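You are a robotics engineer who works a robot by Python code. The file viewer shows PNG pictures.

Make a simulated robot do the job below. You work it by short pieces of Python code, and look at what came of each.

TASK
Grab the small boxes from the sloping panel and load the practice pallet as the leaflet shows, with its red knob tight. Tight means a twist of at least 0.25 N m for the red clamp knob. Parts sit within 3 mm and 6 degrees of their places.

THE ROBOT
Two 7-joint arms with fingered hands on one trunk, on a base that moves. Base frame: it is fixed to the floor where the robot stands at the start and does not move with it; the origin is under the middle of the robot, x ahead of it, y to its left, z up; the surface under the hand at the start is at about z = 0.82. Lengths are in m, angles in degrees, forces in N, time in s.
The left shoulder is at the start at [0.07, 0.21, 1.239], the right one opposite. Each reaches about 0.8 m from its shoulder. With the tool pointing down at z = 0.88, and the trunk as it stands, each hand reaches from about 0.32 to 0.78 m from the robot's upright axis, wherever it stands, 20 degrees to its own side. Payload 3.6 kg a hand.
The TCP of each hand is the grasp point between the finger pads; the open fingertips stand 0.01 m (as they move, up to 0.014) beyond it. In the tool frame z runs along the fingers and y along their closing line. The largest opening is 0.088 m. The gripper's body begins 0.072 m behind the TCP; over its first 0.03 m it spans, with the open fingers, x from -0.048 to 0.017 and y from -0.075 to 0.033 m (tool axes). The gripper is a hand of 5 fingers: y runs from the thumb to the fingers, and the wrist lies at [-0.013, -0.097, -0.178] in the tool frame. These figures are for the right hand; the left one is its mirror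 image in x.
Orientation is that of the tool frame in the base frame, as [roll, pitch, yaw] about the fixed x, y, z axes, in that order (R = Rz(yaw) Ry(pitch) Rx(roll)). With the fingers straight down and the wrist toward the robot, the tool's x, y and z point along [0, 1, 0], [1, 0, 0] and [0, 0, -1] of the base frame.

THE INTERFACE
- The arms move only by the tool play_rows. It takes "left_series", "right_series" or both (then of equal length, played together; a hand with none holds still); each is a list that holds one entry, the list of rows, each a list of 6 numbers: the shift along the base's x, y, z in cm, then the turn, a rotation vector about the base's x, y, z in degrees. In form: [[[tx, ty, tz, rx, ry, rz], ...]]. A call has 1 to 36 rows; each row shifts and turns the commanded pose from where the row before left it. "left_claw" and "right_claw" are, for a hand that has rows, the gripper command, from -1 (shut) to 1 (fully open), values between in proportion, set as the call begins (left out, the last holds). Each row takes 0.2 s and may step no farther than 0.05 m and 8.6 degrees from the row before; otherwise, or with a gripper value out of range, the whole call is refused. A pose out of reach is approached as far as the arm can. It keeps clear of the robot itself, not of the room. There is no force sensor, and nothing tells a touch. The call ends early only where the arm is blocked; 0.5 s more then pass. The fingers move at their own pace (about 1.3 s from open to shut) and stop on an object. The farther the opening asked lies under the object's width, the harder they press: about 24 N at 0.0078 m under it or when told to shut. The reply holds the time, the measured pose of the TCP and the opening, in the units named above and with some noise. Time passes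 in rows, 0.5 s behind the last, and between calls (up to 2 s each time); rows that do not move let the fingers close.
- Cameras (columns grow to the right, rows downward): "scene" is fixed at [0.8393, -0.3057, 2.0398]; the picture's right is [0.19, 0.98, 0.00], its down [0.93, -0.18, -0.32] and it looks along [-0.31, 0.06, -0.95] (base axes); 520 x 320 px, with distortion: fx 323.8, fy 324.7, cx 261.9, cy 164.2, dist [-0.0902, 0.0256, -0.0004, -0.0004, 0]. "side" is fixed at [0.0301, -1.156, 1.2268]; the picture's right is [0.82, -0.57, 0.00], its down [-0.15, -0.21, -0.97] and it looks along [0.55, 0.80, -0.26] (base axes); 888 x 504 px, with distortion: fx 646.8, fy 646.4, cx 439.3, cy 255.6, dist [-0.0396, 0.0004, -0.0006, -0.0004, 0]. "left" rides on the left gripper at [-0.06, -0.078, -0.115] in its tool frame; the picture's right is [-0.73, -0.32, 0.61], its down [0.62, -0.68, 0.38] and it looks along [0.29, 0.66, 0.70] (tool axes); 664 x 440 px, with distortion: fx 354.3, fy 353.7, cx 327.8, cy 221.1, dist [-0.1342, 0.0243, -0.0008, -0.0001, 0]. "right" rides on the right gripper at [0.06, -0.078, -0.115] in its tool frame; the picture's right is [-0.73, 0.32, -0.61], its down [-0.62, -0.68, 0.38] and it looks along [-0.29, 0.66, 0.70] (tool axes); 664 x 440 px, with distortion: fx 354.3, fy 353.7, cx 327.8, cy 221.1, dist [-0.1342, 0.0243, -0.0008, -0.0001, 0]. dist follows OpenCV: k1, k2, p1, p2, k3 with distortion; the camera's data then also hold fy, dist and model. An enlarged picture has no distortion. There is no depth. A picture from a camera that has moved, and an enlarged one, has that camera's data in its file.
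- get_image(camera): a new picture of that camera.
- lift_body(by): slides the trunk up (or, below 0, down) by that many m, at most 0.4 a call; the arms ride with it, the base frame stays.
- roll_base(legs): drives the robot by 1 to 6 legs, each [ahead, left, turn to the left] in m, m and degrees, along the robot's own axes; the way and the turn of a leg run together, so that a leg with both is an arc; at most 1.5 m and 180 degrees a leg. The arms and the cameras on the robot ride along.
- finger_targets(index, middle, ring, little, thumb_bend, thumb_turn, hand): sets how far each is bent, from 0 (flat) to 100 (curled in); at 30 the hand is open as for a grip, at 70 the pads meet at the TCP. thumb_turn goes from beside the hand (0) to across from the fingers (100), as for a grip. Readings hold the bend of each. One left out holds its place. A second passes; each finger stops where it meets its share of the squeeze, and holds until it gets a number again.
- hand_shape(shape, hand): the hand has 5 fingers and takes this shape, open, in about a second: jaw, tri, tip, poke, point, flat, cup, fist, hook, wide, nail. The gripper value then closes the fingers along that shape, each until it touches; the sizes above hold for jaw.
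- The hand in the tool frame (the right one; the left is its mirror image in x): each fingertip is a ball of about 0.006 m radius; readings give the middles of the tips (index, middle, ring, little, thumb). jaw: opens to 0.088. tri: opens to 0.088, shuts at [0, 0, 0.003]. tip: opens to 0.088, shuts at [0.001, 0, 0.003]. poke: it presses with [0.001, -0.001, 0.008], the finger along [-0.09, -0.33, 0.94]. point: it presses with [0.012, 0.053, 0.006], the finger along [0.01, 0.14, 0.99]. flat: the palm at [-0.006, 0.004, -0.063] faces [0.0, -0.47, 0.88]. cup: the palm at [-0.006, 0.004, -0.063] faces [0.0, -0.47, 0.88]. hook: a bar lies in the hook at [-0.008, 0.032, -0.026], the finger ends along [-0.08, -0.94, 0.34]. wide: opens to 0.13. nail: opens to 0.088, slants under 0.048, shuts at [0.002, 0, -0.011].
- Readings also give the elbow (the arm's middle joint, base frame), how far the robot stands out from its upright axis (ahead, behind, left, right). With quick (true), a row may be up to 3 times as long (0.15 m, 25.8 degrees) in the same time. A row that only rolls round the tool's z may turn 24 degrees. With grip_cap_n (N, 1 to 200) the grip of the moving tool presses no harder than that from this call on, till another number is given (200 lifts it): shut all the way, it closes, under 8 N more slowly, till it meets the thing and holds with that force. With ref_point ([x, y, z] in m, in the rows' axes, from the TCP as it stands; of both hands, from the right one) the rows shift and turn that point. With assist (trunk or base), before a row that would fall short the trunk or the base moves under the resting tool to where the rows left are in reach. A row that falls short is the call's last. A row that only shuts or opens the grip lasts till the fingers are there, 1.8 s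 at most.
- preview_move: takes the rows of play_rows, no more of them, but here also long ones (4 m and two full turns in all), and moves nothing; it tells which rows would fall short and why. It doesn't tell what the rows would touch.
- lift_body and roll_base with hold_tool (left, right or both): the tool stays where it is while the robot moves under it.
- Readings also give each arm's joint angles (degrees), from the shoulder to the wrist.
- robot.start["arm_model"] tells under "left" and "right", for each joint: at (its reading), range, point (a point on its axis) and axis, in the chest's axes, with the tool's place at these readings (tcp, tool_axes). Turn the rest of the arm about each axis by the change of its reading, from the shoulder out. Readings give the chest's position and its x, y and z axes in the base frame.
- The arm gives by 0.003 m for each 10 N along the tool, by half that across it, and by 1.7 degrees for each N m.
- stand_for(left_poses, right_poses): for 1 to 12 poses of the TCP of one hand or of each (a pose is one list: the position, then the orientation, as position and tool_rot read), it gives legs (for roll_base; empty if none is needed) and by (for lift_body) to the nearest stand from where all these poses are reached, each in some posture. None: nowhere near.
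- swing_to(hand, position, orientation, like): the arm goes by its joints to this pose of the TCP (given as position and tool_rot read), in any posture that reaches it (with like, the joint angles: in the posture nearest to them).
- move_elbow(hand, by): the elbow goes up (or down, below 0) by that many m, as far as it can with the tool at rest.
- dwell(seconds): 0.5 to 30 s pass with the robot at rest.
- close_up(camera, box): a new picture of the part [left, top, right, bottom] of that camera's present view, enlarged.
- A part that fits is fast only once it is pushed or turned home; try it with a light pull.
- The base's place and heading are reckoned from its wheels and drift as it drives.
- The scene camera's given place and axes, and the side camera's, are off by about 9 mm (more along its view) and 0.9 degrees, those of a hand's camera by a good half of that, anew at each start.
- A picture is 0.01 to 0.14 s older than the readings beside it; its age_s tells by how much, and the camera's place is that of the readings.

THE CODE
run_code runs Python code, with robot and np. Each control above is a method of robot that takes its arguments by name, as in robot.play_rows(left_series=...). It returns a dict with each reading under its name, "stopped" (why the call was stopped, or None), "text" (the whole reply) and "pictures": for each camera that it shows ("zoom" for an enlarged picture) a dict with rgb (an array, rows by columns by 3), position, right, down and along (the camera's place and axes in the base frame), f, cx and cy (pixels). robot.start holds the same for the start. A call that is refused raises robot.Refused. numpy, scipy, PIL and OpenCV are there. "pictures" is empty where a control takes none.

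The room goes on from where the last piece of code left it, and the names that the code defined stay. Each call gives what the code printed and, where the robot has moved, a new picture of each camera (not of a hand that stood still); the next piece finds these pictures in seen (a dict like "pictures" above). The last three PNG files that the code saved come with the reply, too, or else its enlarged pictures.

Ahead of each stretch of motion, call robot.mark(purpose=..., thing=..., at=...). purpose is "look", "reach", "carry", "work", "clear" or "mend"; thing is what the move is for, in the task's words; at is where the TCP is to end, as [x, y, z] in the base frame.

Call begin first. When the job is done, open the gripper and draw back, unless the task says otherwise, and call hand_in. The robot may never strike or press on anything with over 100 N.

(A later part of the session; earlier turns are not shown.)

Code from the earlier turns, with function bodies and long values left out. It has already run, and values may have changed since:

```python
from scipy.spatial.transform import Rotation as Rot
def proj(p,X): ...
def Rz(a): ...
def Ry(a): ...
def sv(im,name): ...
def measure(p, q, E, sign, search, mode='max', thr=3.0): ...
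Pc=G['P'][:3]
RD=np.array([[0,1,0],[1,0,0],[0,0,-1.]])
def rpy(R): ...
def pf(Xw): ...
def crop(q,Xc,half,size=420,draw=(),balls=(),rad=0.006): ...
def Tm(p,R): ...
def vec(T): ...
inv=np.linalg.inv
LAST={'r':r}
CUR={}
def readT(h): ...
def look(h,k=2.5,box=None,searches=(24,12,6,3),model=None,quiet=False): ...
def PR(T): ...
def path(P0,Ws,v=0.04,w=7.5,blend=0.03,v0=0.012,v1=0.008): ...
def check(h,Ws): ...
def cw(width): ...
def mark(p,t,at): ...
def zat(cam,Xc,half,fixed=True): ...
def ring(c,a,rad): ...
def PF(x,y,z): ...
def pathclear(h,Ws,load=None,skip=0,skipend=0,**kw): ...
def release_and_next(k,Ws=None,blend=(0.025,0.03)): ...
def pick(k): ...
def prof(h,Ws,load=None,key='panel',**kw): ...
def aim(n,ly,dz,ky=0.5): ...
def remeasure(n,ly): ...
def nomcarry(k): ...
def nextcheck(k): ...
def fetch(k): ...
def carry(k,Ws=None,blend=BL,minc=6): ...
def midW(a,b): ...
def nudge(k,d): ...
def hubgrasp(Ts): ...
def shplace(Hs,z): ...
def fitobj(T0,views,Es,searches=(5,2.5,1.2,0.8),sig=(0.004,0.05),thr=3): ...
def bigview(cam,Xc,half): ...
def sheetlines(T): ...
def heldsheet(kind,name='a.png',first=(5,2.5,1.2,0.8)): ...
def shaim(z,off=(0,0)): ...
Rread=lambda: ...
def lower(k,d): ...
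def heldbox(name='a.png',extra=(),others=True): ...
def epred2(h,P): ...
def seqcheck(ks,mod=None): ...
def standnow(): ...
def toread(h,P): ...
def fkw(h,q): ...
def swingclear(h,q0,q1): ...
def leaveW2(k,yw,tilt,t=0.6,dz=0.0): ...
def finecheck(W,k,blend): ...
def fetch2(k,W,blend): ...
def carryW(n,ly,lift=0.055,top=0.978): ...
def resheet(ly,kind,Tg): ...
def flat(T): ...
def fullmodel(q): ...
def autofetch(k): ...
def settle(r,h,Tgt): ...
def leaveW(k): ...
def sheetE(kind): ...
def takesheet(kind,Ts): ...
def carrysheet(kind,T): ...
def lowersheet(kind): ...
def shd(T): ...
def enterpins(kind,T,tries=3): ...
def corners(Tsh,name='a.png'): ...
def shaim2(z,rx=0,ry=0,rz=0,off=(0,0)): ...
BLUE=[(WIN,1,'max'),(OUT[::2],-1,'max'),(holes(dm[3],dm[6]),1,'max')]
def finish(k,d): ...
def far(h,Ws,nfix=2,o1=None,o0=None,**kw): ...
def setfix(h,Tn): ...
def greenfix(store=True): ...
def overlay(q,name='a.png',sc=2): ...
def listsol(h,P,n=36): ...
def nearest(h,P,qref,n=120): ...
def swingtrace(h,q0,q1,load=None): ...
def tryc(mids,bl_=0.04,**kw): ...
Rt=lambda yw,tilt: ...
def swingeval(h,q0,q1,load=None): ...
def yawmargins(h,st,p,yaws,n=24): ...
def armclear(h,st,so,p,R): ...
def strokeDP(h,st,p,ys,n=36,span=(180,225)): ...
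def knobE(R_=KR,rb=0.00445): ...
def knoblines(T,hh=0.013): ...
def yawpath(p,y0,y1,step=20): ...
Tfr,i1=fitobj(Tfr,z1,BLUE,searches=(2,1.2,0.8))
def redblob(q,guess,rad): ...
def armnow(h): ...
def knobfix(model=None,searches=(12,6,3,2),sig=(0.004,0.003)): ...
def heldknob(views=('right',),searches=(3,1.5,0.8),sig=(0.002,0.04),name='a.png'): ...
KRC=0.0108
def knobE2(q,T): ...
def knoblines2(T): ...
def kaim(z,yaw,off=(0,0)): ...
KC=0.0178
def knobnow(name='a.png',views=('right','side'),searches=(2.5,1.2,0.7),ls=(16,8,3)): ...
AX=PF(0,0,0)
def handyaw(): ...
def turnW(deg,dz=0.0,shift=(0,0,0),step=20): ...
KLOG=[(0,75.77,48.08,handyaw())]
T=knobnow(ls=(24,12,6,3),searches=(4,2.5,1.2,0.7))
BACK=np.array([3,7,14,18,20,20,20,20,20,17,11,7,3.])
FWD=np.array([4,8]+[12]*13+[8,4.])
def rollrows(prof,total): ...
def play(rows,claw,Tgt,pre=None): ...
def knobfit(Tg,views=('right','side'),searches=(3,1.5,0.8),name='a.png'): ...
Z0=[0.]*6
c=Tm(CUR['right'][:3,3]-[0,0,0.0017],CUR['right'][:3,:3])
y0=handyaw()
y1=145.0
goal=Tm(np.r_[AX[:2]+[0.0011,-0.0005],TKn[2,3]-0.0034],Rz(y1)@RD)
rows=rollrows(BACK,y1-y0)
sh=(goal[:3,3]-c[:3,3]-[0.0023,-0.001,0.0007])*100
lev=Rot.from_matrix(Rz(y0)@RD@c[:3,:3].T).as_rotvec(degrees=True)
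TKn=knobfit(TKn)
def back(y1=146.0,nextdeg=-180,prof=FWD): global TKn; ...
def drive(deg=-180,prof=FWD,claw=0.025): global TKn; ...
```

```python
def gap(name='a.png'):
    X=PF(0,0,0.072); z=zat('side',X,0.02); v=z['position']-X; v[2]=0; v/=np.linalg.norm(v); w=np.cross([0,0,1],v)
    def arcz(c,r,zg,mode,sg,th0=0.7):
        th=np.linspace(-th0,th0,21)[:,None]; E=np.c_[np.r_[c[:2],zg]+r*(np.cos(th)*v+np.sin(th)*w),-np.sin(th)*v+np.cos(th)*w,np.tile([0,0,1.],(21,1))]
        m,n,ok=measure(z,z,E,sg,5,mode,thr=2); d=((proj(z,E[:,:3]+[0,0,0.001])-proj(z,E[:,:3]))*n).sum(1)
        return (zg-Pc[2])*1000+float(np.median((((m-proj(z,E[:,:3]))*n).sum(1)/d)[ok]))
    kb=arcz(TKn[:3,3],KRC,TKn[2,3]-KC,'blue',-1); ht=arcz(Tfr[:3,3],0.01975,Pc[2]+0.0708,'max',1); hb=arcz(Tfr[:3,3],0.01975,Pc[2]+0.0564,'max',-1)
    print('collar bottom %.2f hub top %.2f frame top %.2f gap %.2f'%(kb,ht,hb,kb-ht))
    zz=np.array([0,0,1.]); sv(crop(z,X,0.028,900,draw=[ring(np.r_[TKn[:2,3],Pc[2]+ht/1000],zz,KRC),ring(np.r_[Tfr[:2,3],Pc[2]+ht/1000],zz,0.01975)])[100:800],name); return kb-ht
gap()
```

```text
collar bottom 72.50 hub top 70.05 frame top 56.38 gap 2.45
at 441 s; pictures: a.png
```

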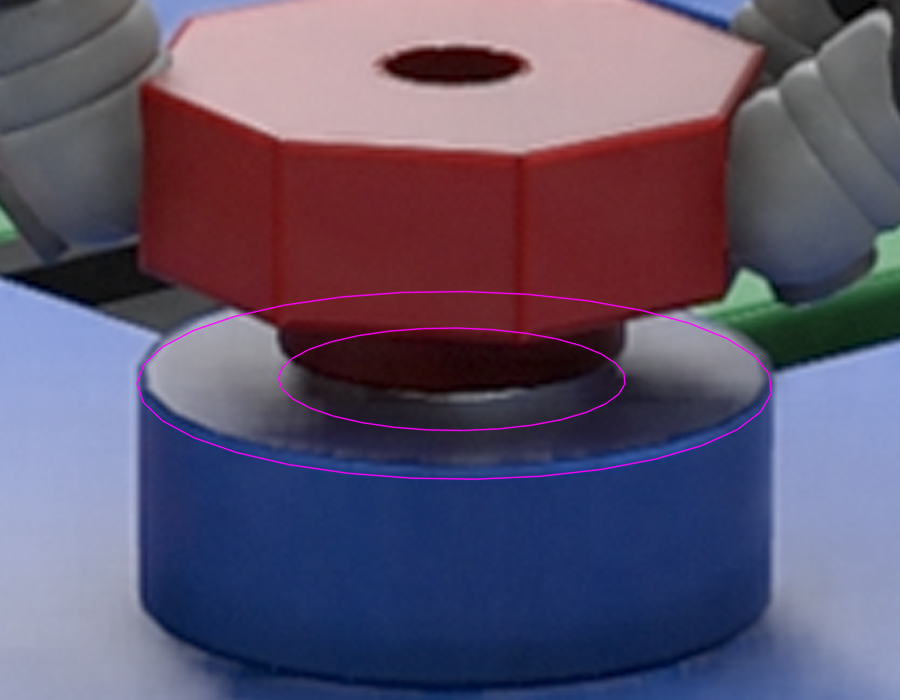

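```python
def drive(deg=-180,prof=FWD,claw=0.025):
    global TKn
    c=CUR['right']; tgt=np.r_[AX[:2],TKn[2,3]-0.0033]; sh=(tgt-c[:3,3])
    first=[[float(x*100) for x in sh]+[0,0,0]] if np.linalg.norm(sh)>0.0016 else []
    if not first: tgt=c[:3,3]
    rows=rollrows(prof,deg)
    play(first+[Z0]*(1 if not first else 3)+rows,cw(claw),Tm(tgt,Rz(deg)@c[:3,:3]),pre=first+rows)
    q=look('right',searches=(24,12,6,3))
    Tg=Tm(TKn[:3,3]+[0,0,0.00125*deg/360],Rz(deg)@flat(TKn)[:3,:3])
    TKn=knobfit(Tg,searches=(5,3,1.5,0.8)); lag=vec(inv(Tg)@TKn); print('knob lag',np.round(lag,2),'tips',np.round(np.array(LAST['r']['right_fingertips'])[[0,1,4]]*1000,1).tolist()); return lag
for i in range(2):
    mark('work','red knob',CUR['right'][:3,3]); back(); lag=drive()
    if abs(lag[2]+0.09)>0.15 or abs(lag[5])>4: print('check'); break
```

```text
t 445.3 stop None w 0.0535 q [81, 9, -120, 52, -37, 70, 66]
look right (77, 106) shift [ 0.5  -0.77  0.18 -0.07  0.17  0.33] sd [0.08 0.08 0.04]
knob top [ 0.02  0.01 90.43] rpy [  -0.19   -0.18 -135.92] [(81, 96), (88, 105)] | hand yaw 146.33 tcp [ 0.1 -0.5 87. ] tilt [-0.28  0.25]
knob moved while open [ 0.34 -0.03  0.09 -0.31  0.22 -0.04]
t 450.4 stop None w 0.029 q [87, 4, -125, 89, 59, -81, 140]
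look right (87, 110) shift [-0.67  0.34 -0.25 -0.19  0.58 -0.12] sd [0.07 0.07 0.03]
knob top [ 0.31  0.18 89.7 ] rpy [-0.29  0.32 43.13] [(69, 82), (94, 106)] | hand yaw -33.8 tcp [-0.6 -0.1 86.8] tilt [-0.29 -0.44]
knob lag [ 0.34 -0.04 -0.11 -0.29  0.32 -0.95] tips [[7.9, 21.2, 3.2], [-7.2, 21.2, 3.3], [2.1, -23.3, 3.7]]
t 454.9 stop None w 0.0526 q [82, 9, -122, 52, -34, 70, 65]
look right (80, 106) shift [ 0.62  0.22  0.15 -0.16  0.52  0.07] sd [0.08 0.08 0.04]
knob top [ 0.03  0.01 89.8 ] rpy [ 0.17  0.18 42.49] [(80, 97), (91, 107)] | hand yaw 146.06 tcp [ 0.   0.1 86.4] tilt [-0.23  0.28]
knob moved while open [-0.32  0.03  0.1   0.47 -0.14 -0.64]
t 459.8 stop None w 0.0297 q [87, 4, -125, 89, 59, -82, 140]
look right (88, 108) shift [-0.59  0.58 -0.45 -0.17  0.27 -0.06] sd [0.08 0.07 0.03]
knob top [ 0.34  0.21 89.07] rpy [   0.21   -0.29 -137.4 ] [(65, 78), (85, 100)] | hand yaw -33.99 tcp [-0.5  0.7 85.9] tilt [-0.05 -0.45]
knob lag [-0.37  0.02 -0.1   0.21 -0.29  0.12] tips [[7.6, 21.0, 3.2], [-7.4, 21.1, 3.1], [2.5, -23.1, 1.5]]
at 460 s; pictures: scene, side, a.png
```

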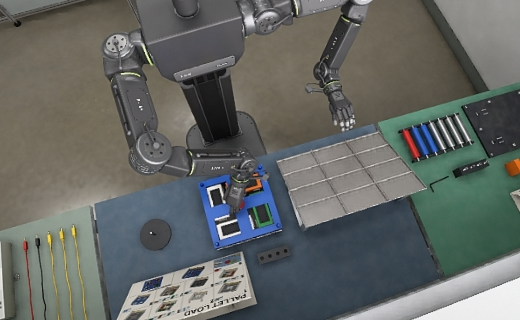

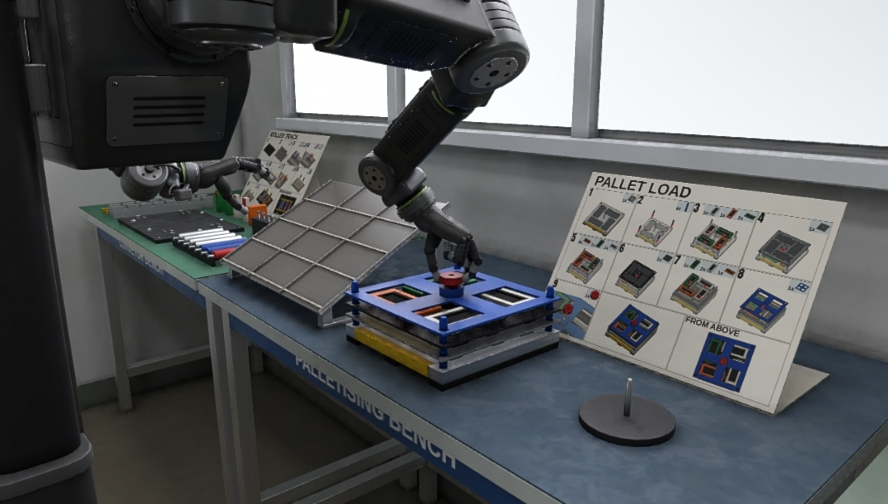

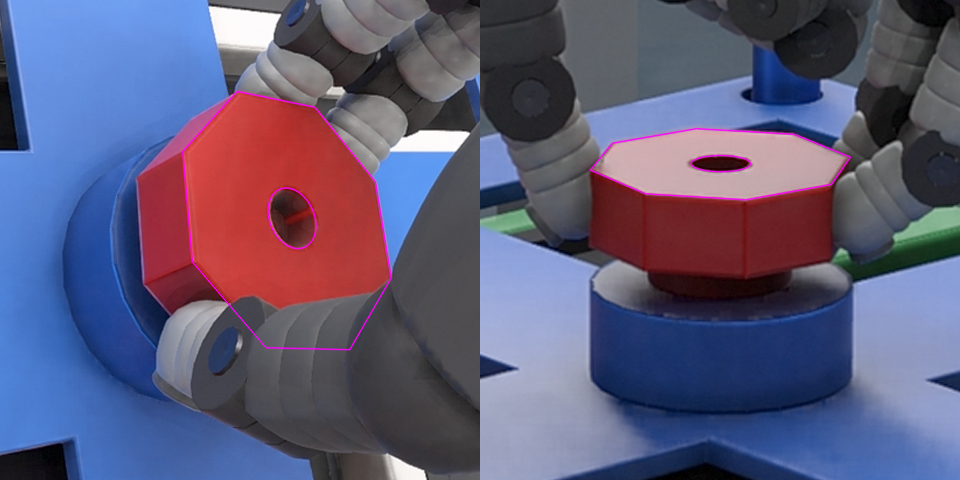

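```python
mark('work','red knob',CUR['right'][:3,3]); back()
lag=drive(-180,np.array([4,8]+[12]*11+[10,8,7,5,4,2.]))
```

```text
t 464.5 stop None w 0.0529 q [81, 10, -120, 52, -36, 70, 66]
look right (80, 105) shift [ 0.81 -0.9   0.44  0.08  0.21 -0.19] sd [0.07 0.08 0.04]
knob top [ 0.05  0.03 89.18] rpy [  -0.18   -0.11 -137.35] [(86, 101), (96, 112)] | hand yaw 145.81 tcp [ 0.2 -0.3 85.9] tilt [-0.16  0.52]
knob moved while open [ 0.34 -0.03  0.1  -0.4   0.19  0.04]
t 469.8 stop None w 0.0287 q [87, 4, -125, 89, 59, -81, 140]
look right (85, 108) shift [-0.49  0.31 -0.04  0.27  0.3   0.29] sd [0.07 0.07 0.03]
knob top [ 0.31  0.14 88.49] rpy [-0.19  0.29 45.23] [(62, 82), (80, 103)] | hand yaw -33.9 tcp [-0.2  0.1 85.9] tilt [-0.14 -0.25]
knob lag [ 0.27 -0.07 -0.06 -0.2   0.28  2.58] tips [[8.8, 20.6, 3.7], [-6.9, 21.1, 3.4], [0.7, -23.0, 3.7]]
at 470 s; pictures: scene, side, a.png
```

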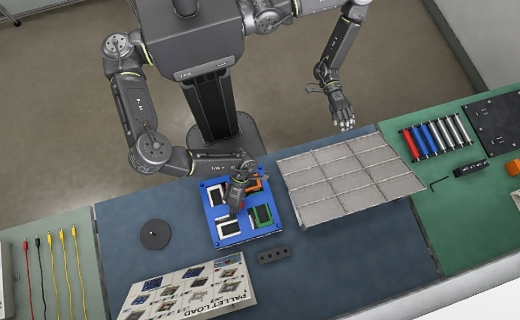

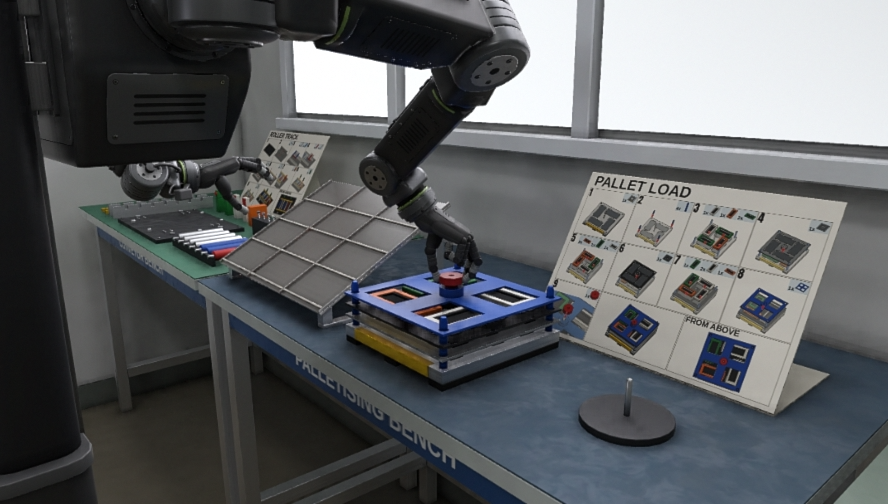

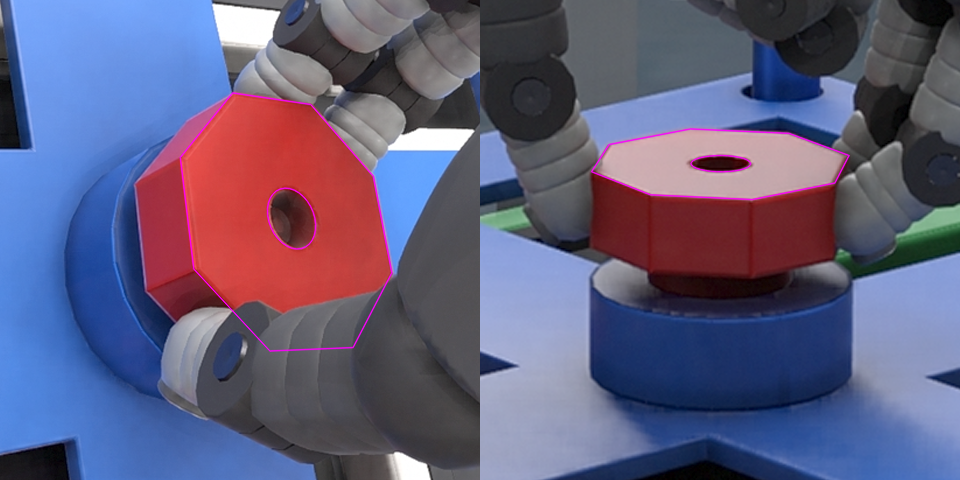

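```python
mark('work','red knob',CUR['right'][:3,3])
c=CUR['right']; y0=handyaw(); y1=y0+90; rows=rollrows(np.array([3,7,14,18,18,14,9,5,2.]),90); rows[0][2]=-0.05
play([Z0]+rows,cw(0.052),Tm(c[:3,3]+[0,0,-0.0005],Rz(90)@c[:3,:3]),pre=rows+rollrows(np.ones(15),-90))
q=look('right',searches=(24,12,6,3)); Tp=TKn; TKn=knobfit(flat(TKn)); print('knob moved while open',np.round(vec(inv(Tp)@TKn),2))
def knobangle(guesses,name='a.png'):
    zs=[zat(v,TKn[:3,3],0.035 if v=='right' else 0.03) for v in('right','side')]; best_=None
    for a_ in guesses:
        T,ik=fitobj(Tm(np.r_[AX[:2],TKn[2,3]],Rz(a_)),zs,knobE2,searches=(2,1.2,0.7),sig=(0.001,0.05)); sc=sum(x for x,_ in ik)
        if best_ is None or sc>best_[0]: best_=(sc,T,ik)
    T=best_[1]; sv(np.hstack([crop(z,T[:3,3]-[0,0,0.012],0.036,480,draw=knoblines2(T)[::2]) for z in zs]),name); return T,best_[2]
TL=dict(k0=rpy(TKn[:3,:3])[2],h0=handyaw(),cmd=0.0)
def tighten(deg,claw=0.022,first=False):
    global TKn
    c=CUR['right']; n=max(3,int(np.ceil(abs(deg)/4))); prof=np.r_[0.5,np.ones(n-1),0.5]; rows=rollrows(prof,deg); k_=rpy(TKn[:3,:3])[2]
    play([Z0]*first+rows,cw(claw),Tm(c[:3,3],Rz(deg)@c[:3,:3]),pre=rows); TL['cmd']+=deg
    q=look('right',searches=(24,12,6,3)); TKn,ik=knobangle(np.linspace(k_,k_+deg,1+int(np.ceil(abs(deg)/6))))
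    r=LAST['r']; print('cmd %.1f hand %.2f knob %.2f z %.2f'%(TL['cmd'],handyaw()-TL['h0'],rpy(TKn[:3,:3])[2]-TL['k0'],pf(TKn[:3,3])[2]*1000),ik,'tcp',np.round(pf(CUR['right'][:3,3])*1000,1),'tips',np.round(np.array(r['right_fingertips'])[[0,1,4]]*1000,1).tolist())
tighten(-25,first=True)
```

```text
t 473.3 stop None w 0.0528 q [91, 24, -131, 98, 38, -23, 66]
look right (83, 109) shift [-0.42 -1.03  0.44 -0.07 -0.28  0.02] sd [0.07 0.07 0.03]
knob top [ 0.37  0.09 88.51] rpy [ 0.72 -0.52 44.95] [(58, 93), (43, 80)] | hand yaw 56.12 tcp [-0.7 -0.9 85.8] tilt [ 0.53 -0.21]
knob moved while open [ 0.01 -0.08  0.03  0.91 -0.81 -0.28]
t 476.3 stop None w 0.0273 q [82, 26, -119, 102, 30, -48, 85]
look right (86, 97) shift [-0.37  1.12 -0.36  0.34  0.25  0.27] sd [0.07 0.06 0.03]
cmd -25.0 hand -24.73 knob -21.85 z 88.40 [(48, 77), (56, 75)] tcp [-1.   0.2 85.5] tips [[8.3, 20.1, 3.3], [-6.6, 22.4, 3.4], [0.0, -20.8, 2.0]]
at 476 s; pictures: scene, right, side, a.png
```

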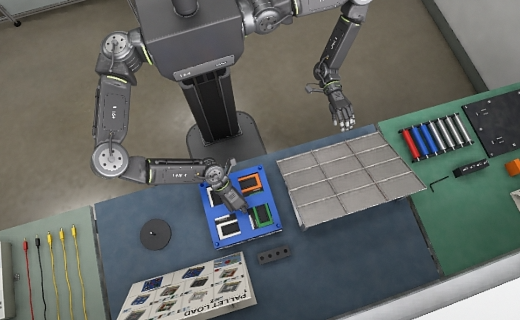

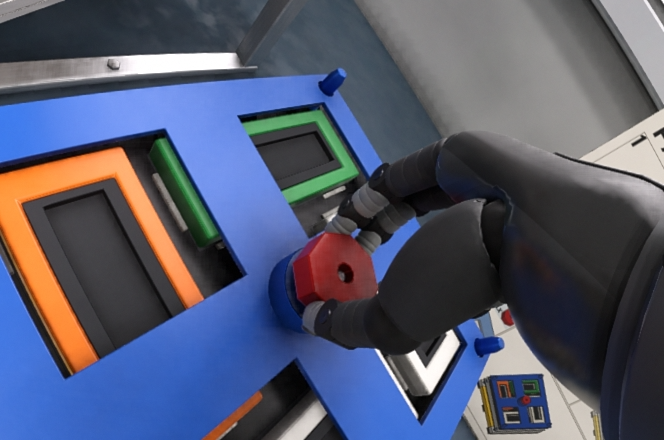

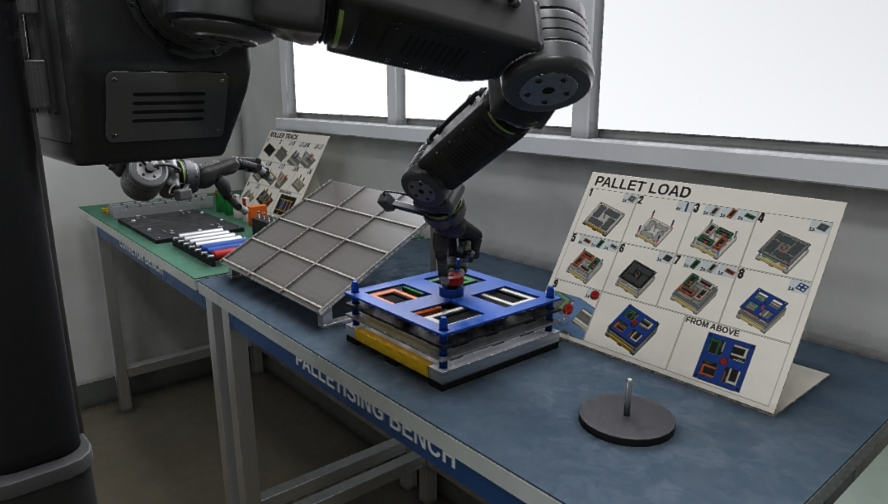

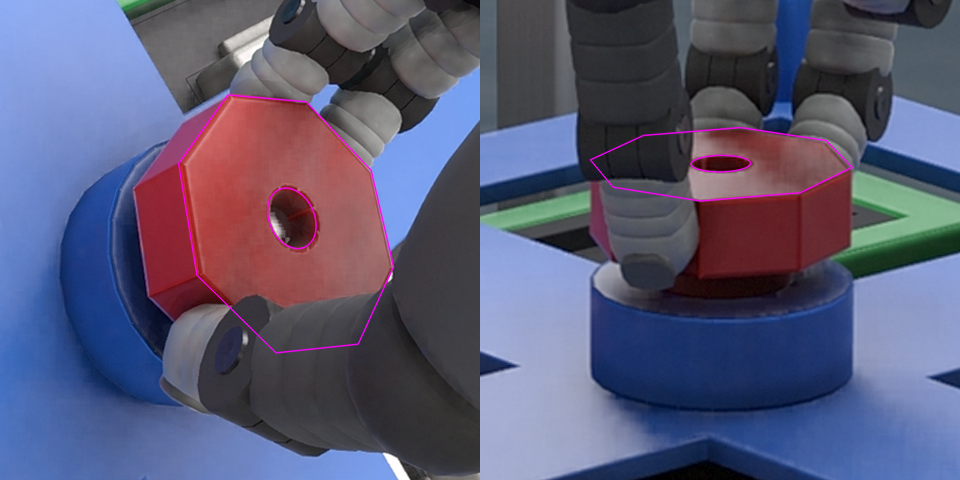

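```python
tighten(-25)
```

```text
t 478.6 stop None w 0.0278 q [78, 22, -113, 101, 32, -69, 103]
look right (71, 89) shift [ 0.51  0.38 -0.03  0.15  0.01  0.19] sd [0.09 0.07 0.04]
cmd -50.0 hand -49.54 knob -44.62 z 88.29 [(64, 78), (78, 92)] tcp [-0.5  0.6 85.5] tips [[9.2, 20.6, 2.8], [-6.6, 22.4, 3.4], [-1.0, -21.5, 2.0]]
at 479 s; pictures: scene, right, side, a.png
```

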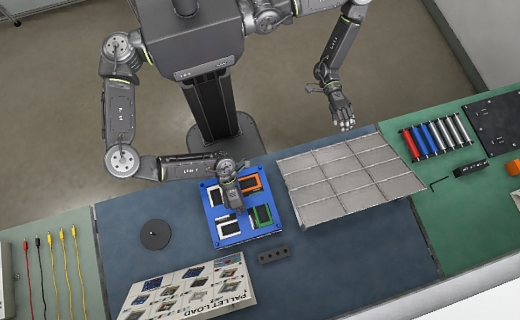

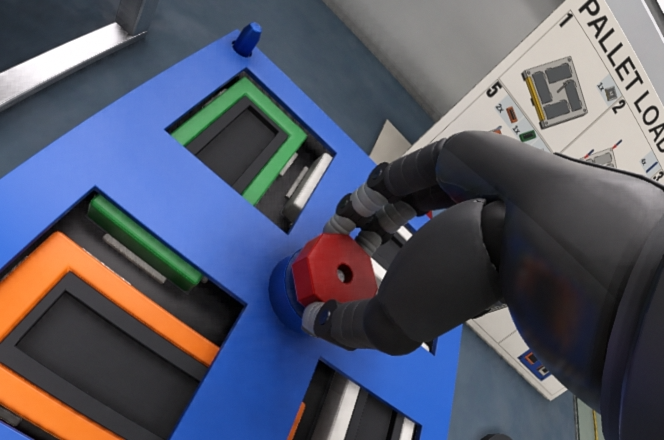

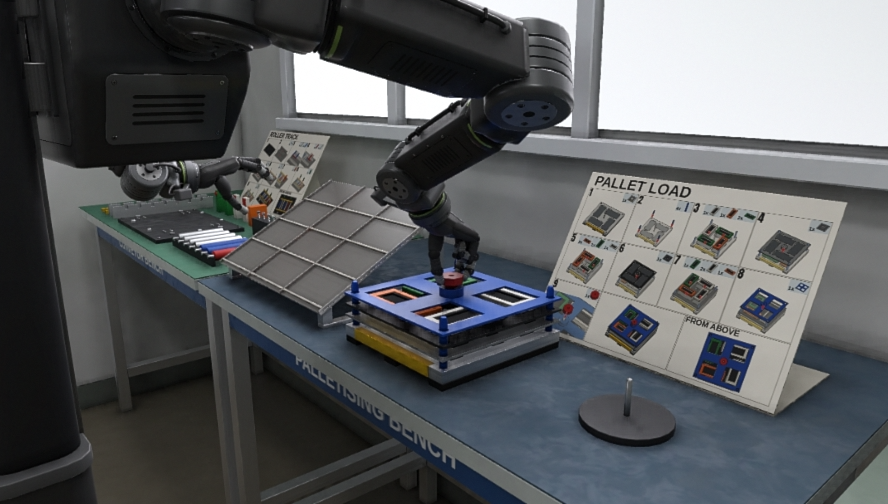

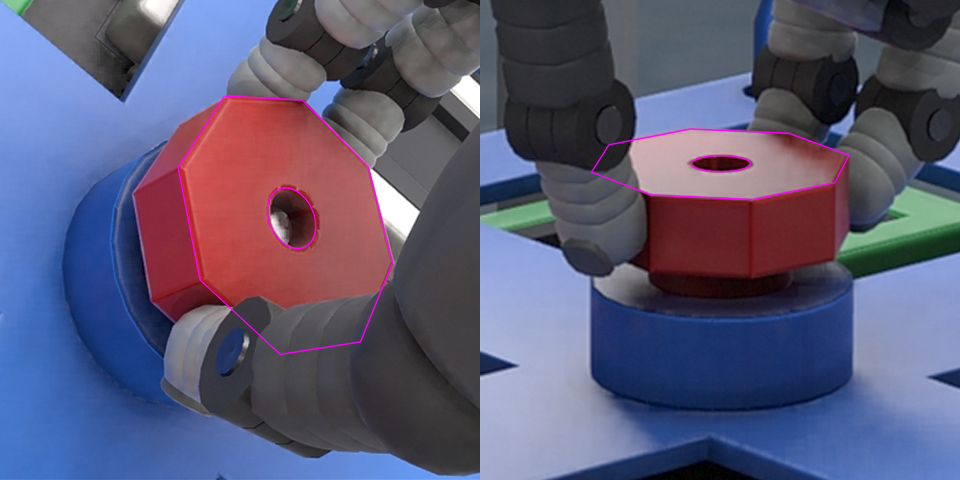

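```python
tighten(-30)
```

```text
t 480.9 stop None w 0.0278 q [84, 9, -121, 93, 48, -81, 131]
look right (67, 89) shift [ 0.93  0.61  0.31 -0.32  0.07  0.09] sd [0.1  0.08 0.04]
cmd -80.0 hand -79.45 knob -72.43 z 88.25 [(66, 81), (74, 95)] tcp [ 0.5  1.1 85.8] tips [[7.5, 19.7, 3.6], [-6.9, 21.1, 3.1], [-1.0, -21.5, 2.0]]
at 481 s; pictures: scene, right, side, a.png
```

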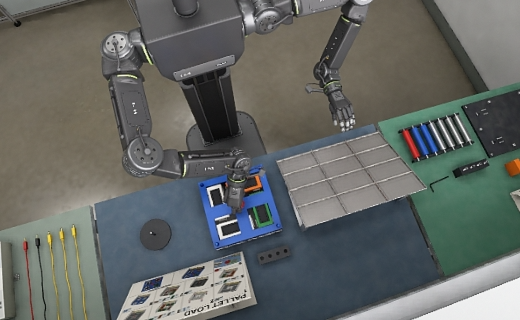

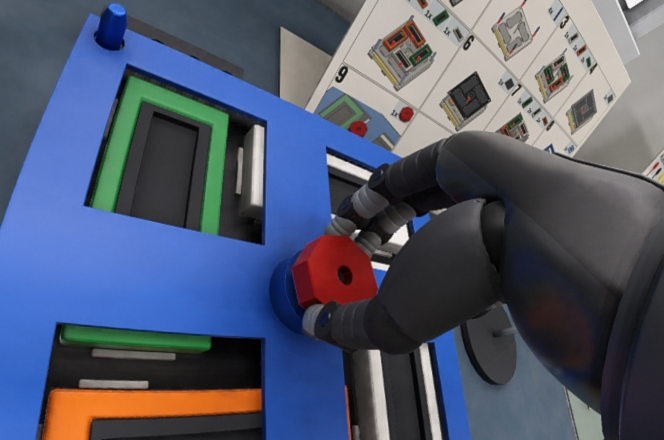

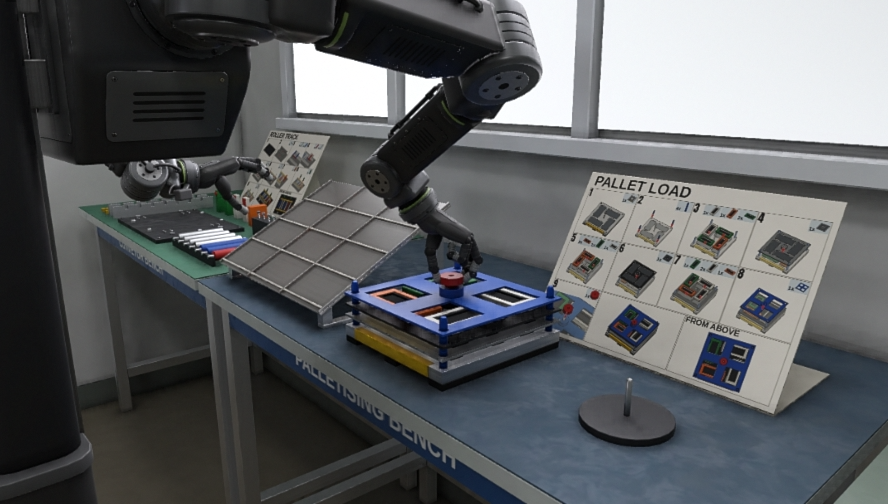

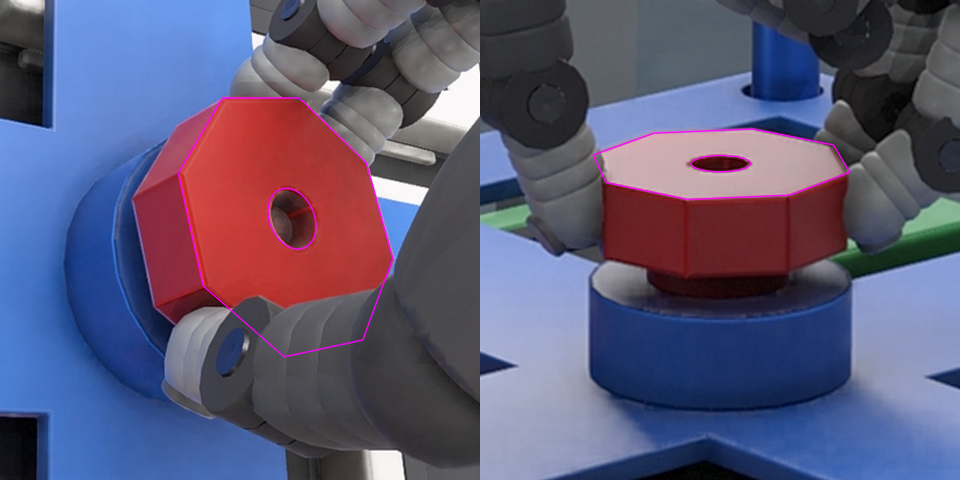

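```python
def handmeas(n=3):
    o=[]
    for i in range(n):
        q=look('right',searches=(6,3,2.5),quiet=True); R=CUR['right'][:3,:3]; o.append(np.r_[pf(CUR['right'][:3,3])*1000,np.degrees(R[:2,2]),handyaw()])
    o=np.array(o); print('hand',o.mean(0).round(3),'sd',o.std(0).round(3),q['inl'],np.degrees(q['sd'][3:]).round(3)); return o.mean(0)
hL=handmeas(); kL=rpy(TKn[:3,:3])[2]; qL=np.array(LAST['r']['right_joint angles'])
mark('work','red knob',CUR['right'][:3,3]); c=CUR['right'].copy(); play([Z0],cw(0.052),c)
hU=handmeas(); TKn=knobfit(flat(TKn)); print('spring-back',(hU-hL).round(3),'torque',(hL[5]-hU[5])/1.7,'knob back',rpy(TKn[:3,:3])[2]-kL)
```

```text
hand [  0.524   1.091  85.786   0.012  -0.335 -23.336] sd [0.004 0.002 0.002 0.004 0.004 0.001] (67, 89) [0.024 0.028 0.015]
t 482.6 stop None w 0.0539 q [84, 9, -121, 92, 49, -81, 131]
hand [ -0.954  -0.241  86.213  -0.106  -0.513 -23.87 ] sd [0.031 0.715 0.271 0.118 0.034 0.018] (67, 94) [0.023 0.025 0.015]
knob top [ 0.35  0.08 88.28] rpy [ -0.35  -0.2  -26.82] [(71, 101), (89, 105)] | hand yaw -23.88 tcp [-1.  -0.7 86. ] tilt [-0.02 -0.49]
spring-back [-1.478 -1.332  0.428 -0.118 -0.178 -0.535] torque 0.31451411405373286 knob back 0.6558137628664014
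at 483 s; pictures: scene, right, side, a.png
```

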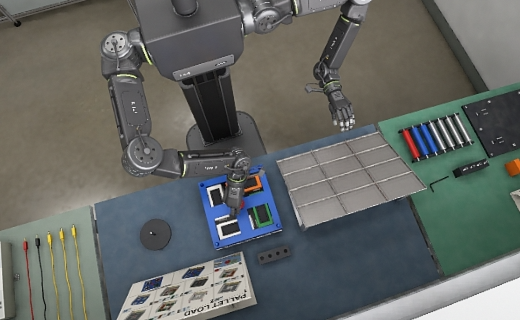

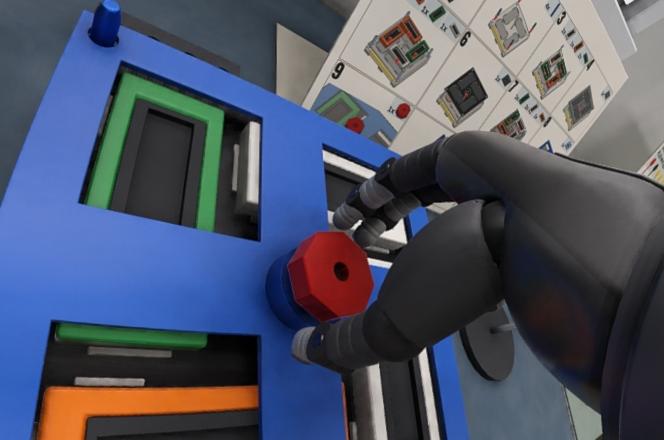

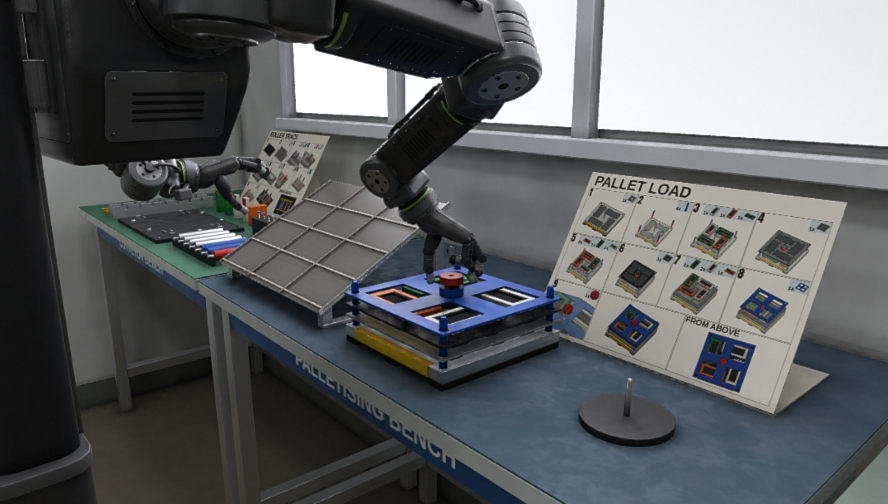

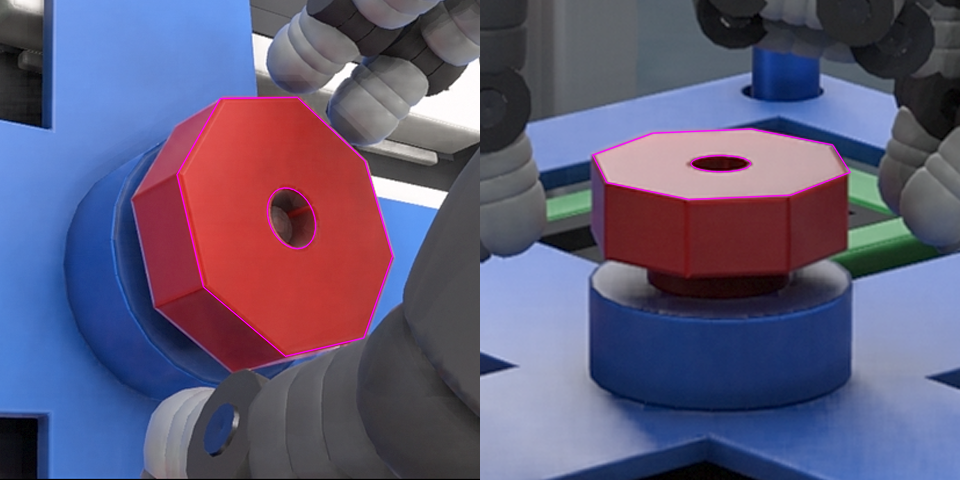

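```python
z1=[bigview('side',Pc,0.135),bigview('scene',Pc,0.135)]; Tf2,i1=fitobj(Tfr,z1,BLUE,searches=(2,1.2,0.8)); print('frame',np.round(shd(Tf2),2),np.round(shd(Tfr),2),i1)
mark('work','red knob',np.r_[AX[:2],CUR['right'][2,3]])
c=CUR['right']; rows=rollrows(np.array([3,7,14,18,18,14,9,5,2.]),90); sh=np.r_[(AX-c[:3,3])[:2],-0.0005]
for i in(0,1): rows[i][:3]=[float(x*50) for x in sh]
play(rows,cw(0.052),Tm(c[:3,3]+sh,Rz(90)@c[:3,:3]),pre=rows+rollrows(np.ones(15),-90))
h0=handmeas(2); TKn=knobfit(flat(TKn))
TL=dict(k0=rpy(TKn[:3,:3])[2],h0=handyaw(),cmd=0.0)
tighten(-40,first=True)
```

```text
frame [-0.32 -0.77 56.07  0.03 -0.05  0.17] [-0.25 -0.68 56.42  0.01 -0.    0.28] [(170, 203), (139, 197)]
t 485.2 stop None w 0.0539 q [96, 20, -139, 95, 43, -10, 60]
hand [ 0.784 -0.274 85.692  0.254 -0.039 66.085] sd [0.    0.008 0.002 0.    0.002 0.001] (72, 89) [0.022 0.025 0.015]
knob top [ 0.48  0.35 88.19] rpy [  0.35   1.1  -26.76] [(62, 96), (59, 82)] | hand yaw 66.08 tcp [ 0.8 -0.3 85.7] tilt [ 0.25 -0.04]
t 488.6 stop None w 0.0265 q [81, 26, -117, 102, 31, -53, 88]
look right (92, 108) shift [ 0.89 -1.21 -0.35  0.07 -0.07  0.81] sd [0.08 0.07 0.02]
cmd -40.0 hand -39.19 knob -11.17 z 88.26 [(60, 82), (39, 69)] tcp [ 1.6 -1.6 85.3] tips [[9.3, 19.9, 2.8], [-7.9, 19.7, 2.9], [-5.0, -22.1, 1.6]]
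at 489 s; pictures: scene, right, side, a.png
```

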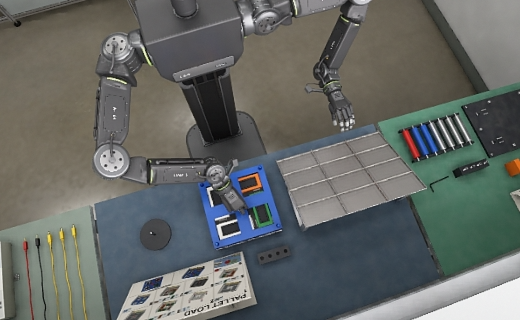

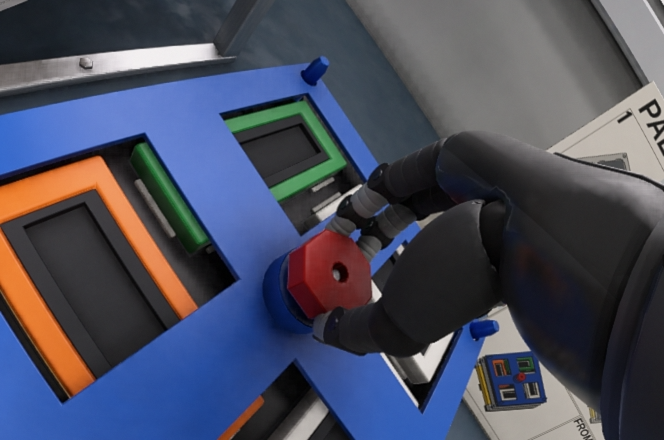

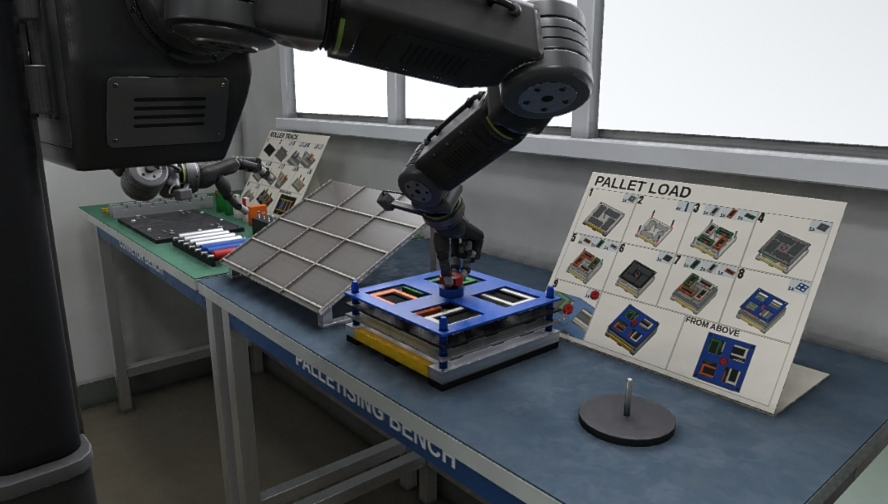

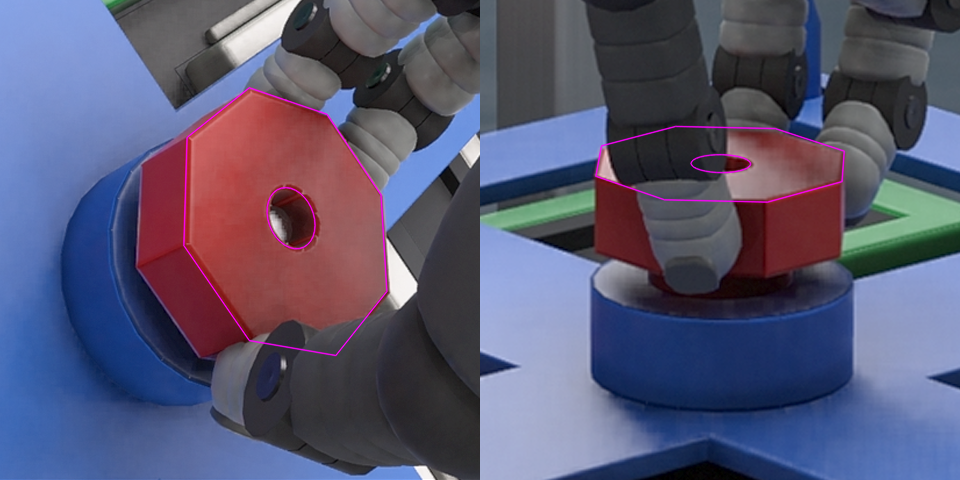

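```python
def handmeas(n=2):
    look('right',searches=(20,10,5,3),quiet=True); o=[]
    for i in range(n):
        q=look('right',searches=(5,3,2.5),quiet=True); R=CUR['right'][:3,:3]; o.append(np.r_[pf(CUR['right'][:3,3])*1000,np.degrees(R[:2,2]),handyaw()])
    o=np.array(o); print('hand',o.mean(0).round(3),'sd',o.std(0).round(3),q['inl']); return o.mean(0)
hL=handmeas(); kL=rpy(TKn[:3,:3])[2]
mark('clear','red knob',CUR['right'][:3,3]+[0,0,0.1]); c=CUR['right'].copy(); play([Z0],cw(0.056),c)
hU=handmeas(); TKn=knobfit(flat(TKn)); print('spring-back',(hU-hL).round(3),'torque',(hL[5]-hU[5])/1.7,'knob back',rpy(TKn[:3,:3])[2]-kL)
z1=[bigview('side',Pc,0.135),bigview('scene',Pc,0.135)]; Tf2,i1=fitobj(Tfr,z1,BLUE,searches=(2,1.2,0.8)); print('frame',np.round(shd(Tf2),2),i1)
```

```text
hand [ 1.559 -1.549 85.342  0.236 -0.12  26.892] sd [0.001 0.    0.    0.    0.    0.   ] (92, 107)
t 490.3 stop None w 0.0556 q [81, 26, -117, 102, 31, -53, 89]
hand [ 0.286  0.238 85.673  0.137 -0.123 26.334] sd [0.    0.001 0.    0.    0.    0.   ] (87, 100)
knob top [ 0.33  0.13 88.25] rpy [ -0.24  -0.06 -37.87] [(59, 93), (65, 79)] | hand yaw 26.33 tcp [ 0.3  0.2 85.7] tilt [ 0.14 -0.12]
spring-back [-1.273  1.787  0.33  -0.099 -0.003 -0.558] torque 0.3281047473348283 knob back 0.06298657526379259
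frame [-0.3  -0.82 56.02  0.02 -0.05  0.16] [(161, 200), (149, 207)]
at 490 s; pictures: scene, right, side, a.png
```

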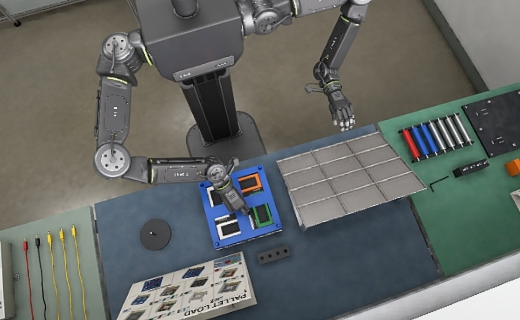

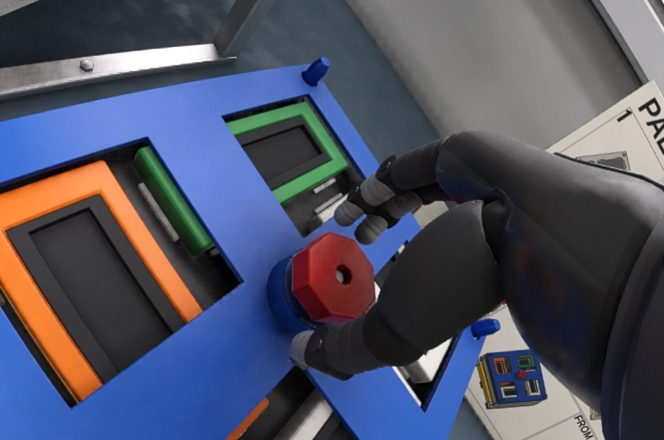

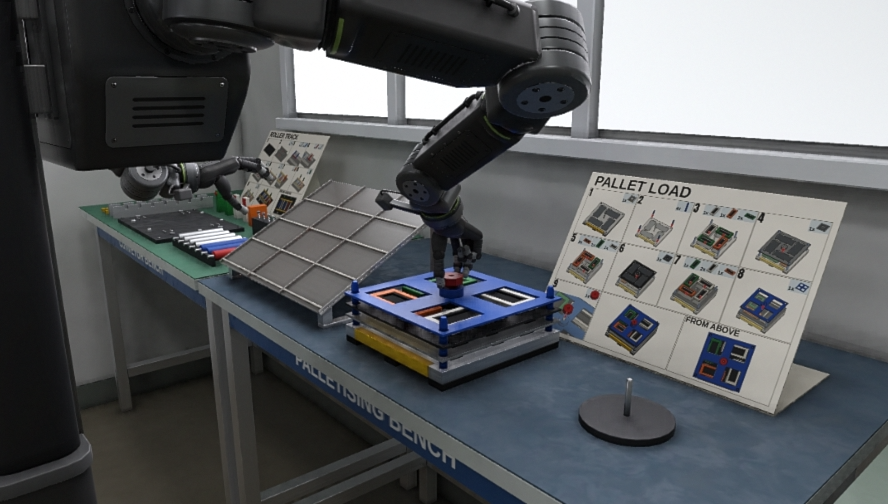

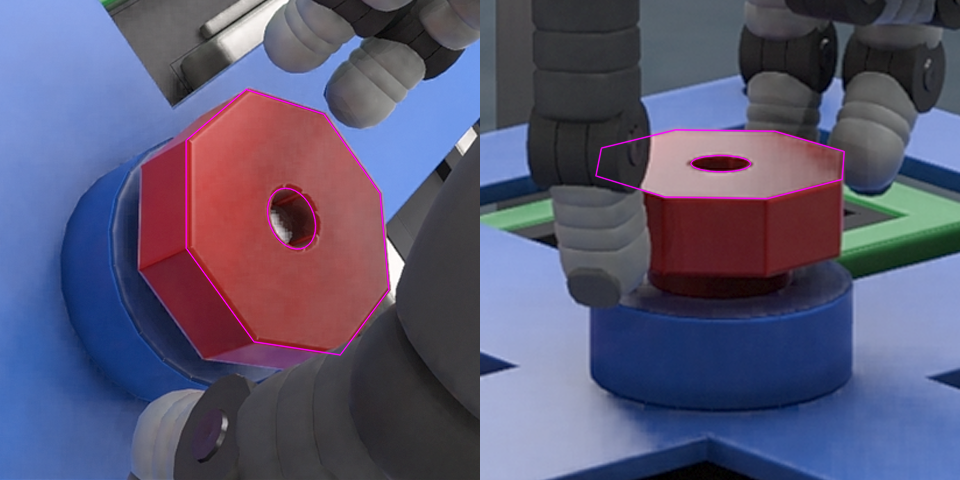

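```python
mark('work','red knob',CUR['right'][:3,3])
TL=dict(k0=rpy(TKn[:3,:3])[2],h0=handyaw(),cmd=0.0)
print(cw(0.0))
tighten(-30,claw=0.0,first=True)
```

```text
-1.0
t 493.7 stop None w 0.0243 q [78, 18, -114, 99, 34, -75, 112]
look right (67, 87) shift [ 0.47  2.87 -0.33  0.28 -0.04  0.67] sd [0.1  0.07 0.04]
cmd -30.0 hand -29.33 knob -11.41 z 88.15 [(69, 78), (80, 95)] tcp [ 1.   3.1 85.3] tips [[8.5, 17.7, 3.4], [-6.2, 21.4, 2.8], [-4.2, -23.5, 2.0]]
at 494 s; pictures: scene, right, side, a.png
```

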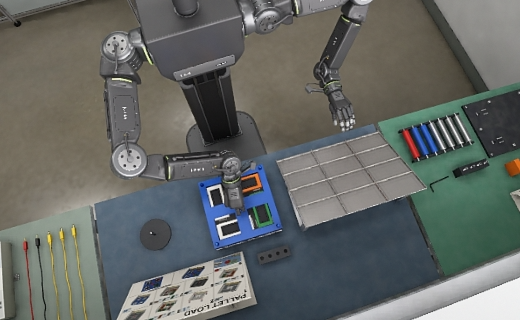

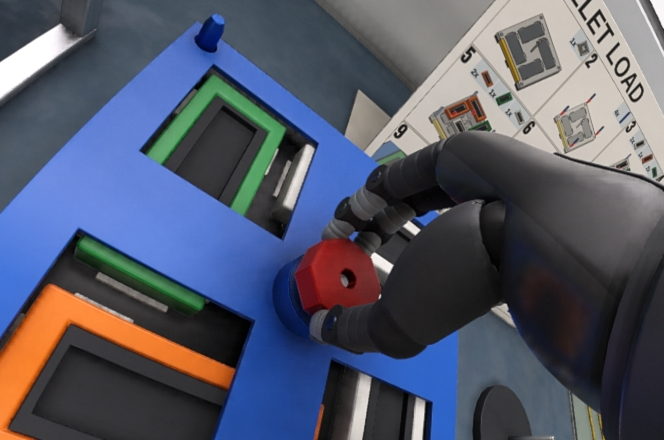

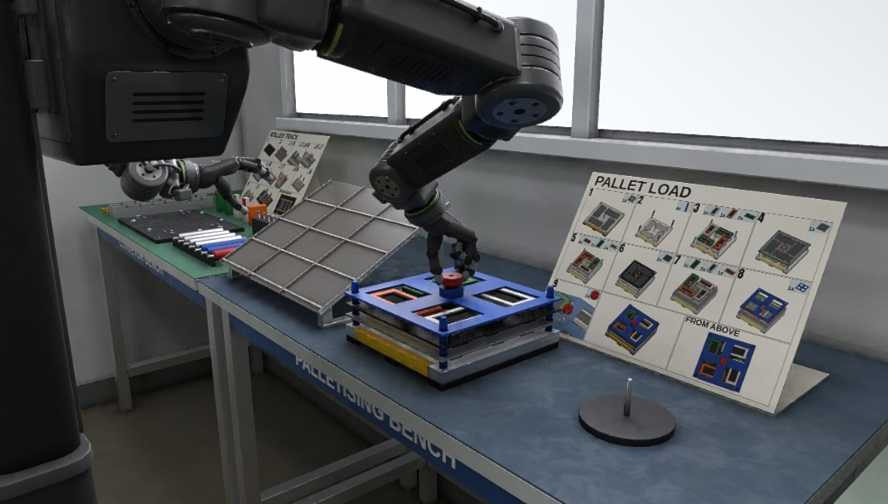

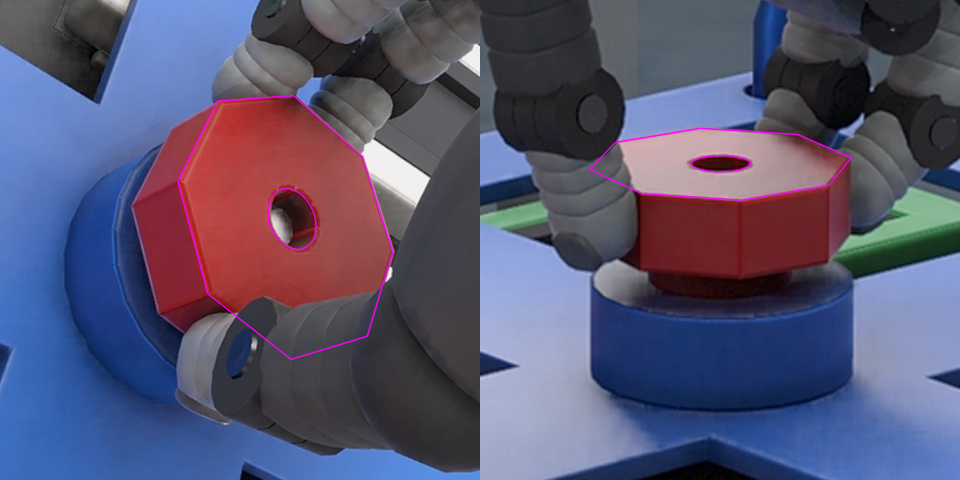

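```python
hL=handmeas(); kL=rpy(TKn[:3,:3])[2]
mark('clear','red knob',CUR['right'][:3,3]+[0,0,0.1]); c=CUR['right'].copy(); play([Z0],cw(0.062),c)
hU=handmeas(); TKn=knobfit(flat(TKn)); print('spring-back',(hU-hL).round(3),'torque',(hL[5]-hU[5])/1.7,'knob back',rpy(TKn[:3,:3])[2]-kL)
z1=[bigview('side',Pc,0.135),bigview('scene',Pc,0.135)]; Tf2,i1=fitobj(Tfr,z1,BLUE,searches=(2,1.2,0.8)); print('frame',np.round(shd(Tf2),2),i1)
c=PR(CUR['right'])
for P in [(np.array([0.50,-0.56,1.05]),Rz(10)@Ry(-35)@RD),(np.array([0.48,-0.62,1.05]),Rz(15)@Ry(-40)@RD)]:
    W=[(c[0]+[0,0,0.04],Rz(6)@c[1]),P]; print(check('right',path(c,W,blend=0.02,v=0.04))[:160],pathclear('right',W,blend=0.02))
```

```text
hand [ 1.003  3.06  85.367  0.101  0.094 -2.992] sd [0.    0.001 0.001 0.001 0.    0.001] (65, 86)
t 495.2 stop None w 0.0595 q [78, 18, -114, 98, 35, -75, 112]
hand [ 0.044  0.448 85.154  0.099 -0.087 -3.88 ] sd [0.001 0.001 0.001 0.    0.    0.   ] (65, 85)
knob top [ 0.31  0.24 88.2 ] rpy [ -0.24  -0.16 -49.47] [(74, 102), (92, 112)] | hand yaw -3.88 tcp [ 0.   0.4 85.2] tilt [ 0.1  -0.09]
spring-back [-0.959 -2.613 -0.213 -0.002 -0.181 -0.888] torque 0.5225769759881299 knob back -0.18260223378250373
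frame [-0.31 -0.89 56.    0.03 -0.06  0.14] [(166, 201), (145, 205)]
right hand would fall short: row 6, 7, 8, 9, 10 (row 6: joint 3, 6 at its end (1 is at the shoulder); short by 0.02 m and 3.0 degrees; the last pose is in reach {'panel': 163, 'stud': 25, 'pins': 66, 'leaf': 162}
right hand would fall short: row 6, 7, 8, 9, 10, 11 (row 6: joint 3, 6 at its end (1 is at the shoulder); short by 0.018 m and 3.0 degrees; the last pose is in  {'panel': 163, 'stud': 25, 'pins': 60, 'leaf': 162}
at 495 s; pictures: scene, right, side, a.png
```

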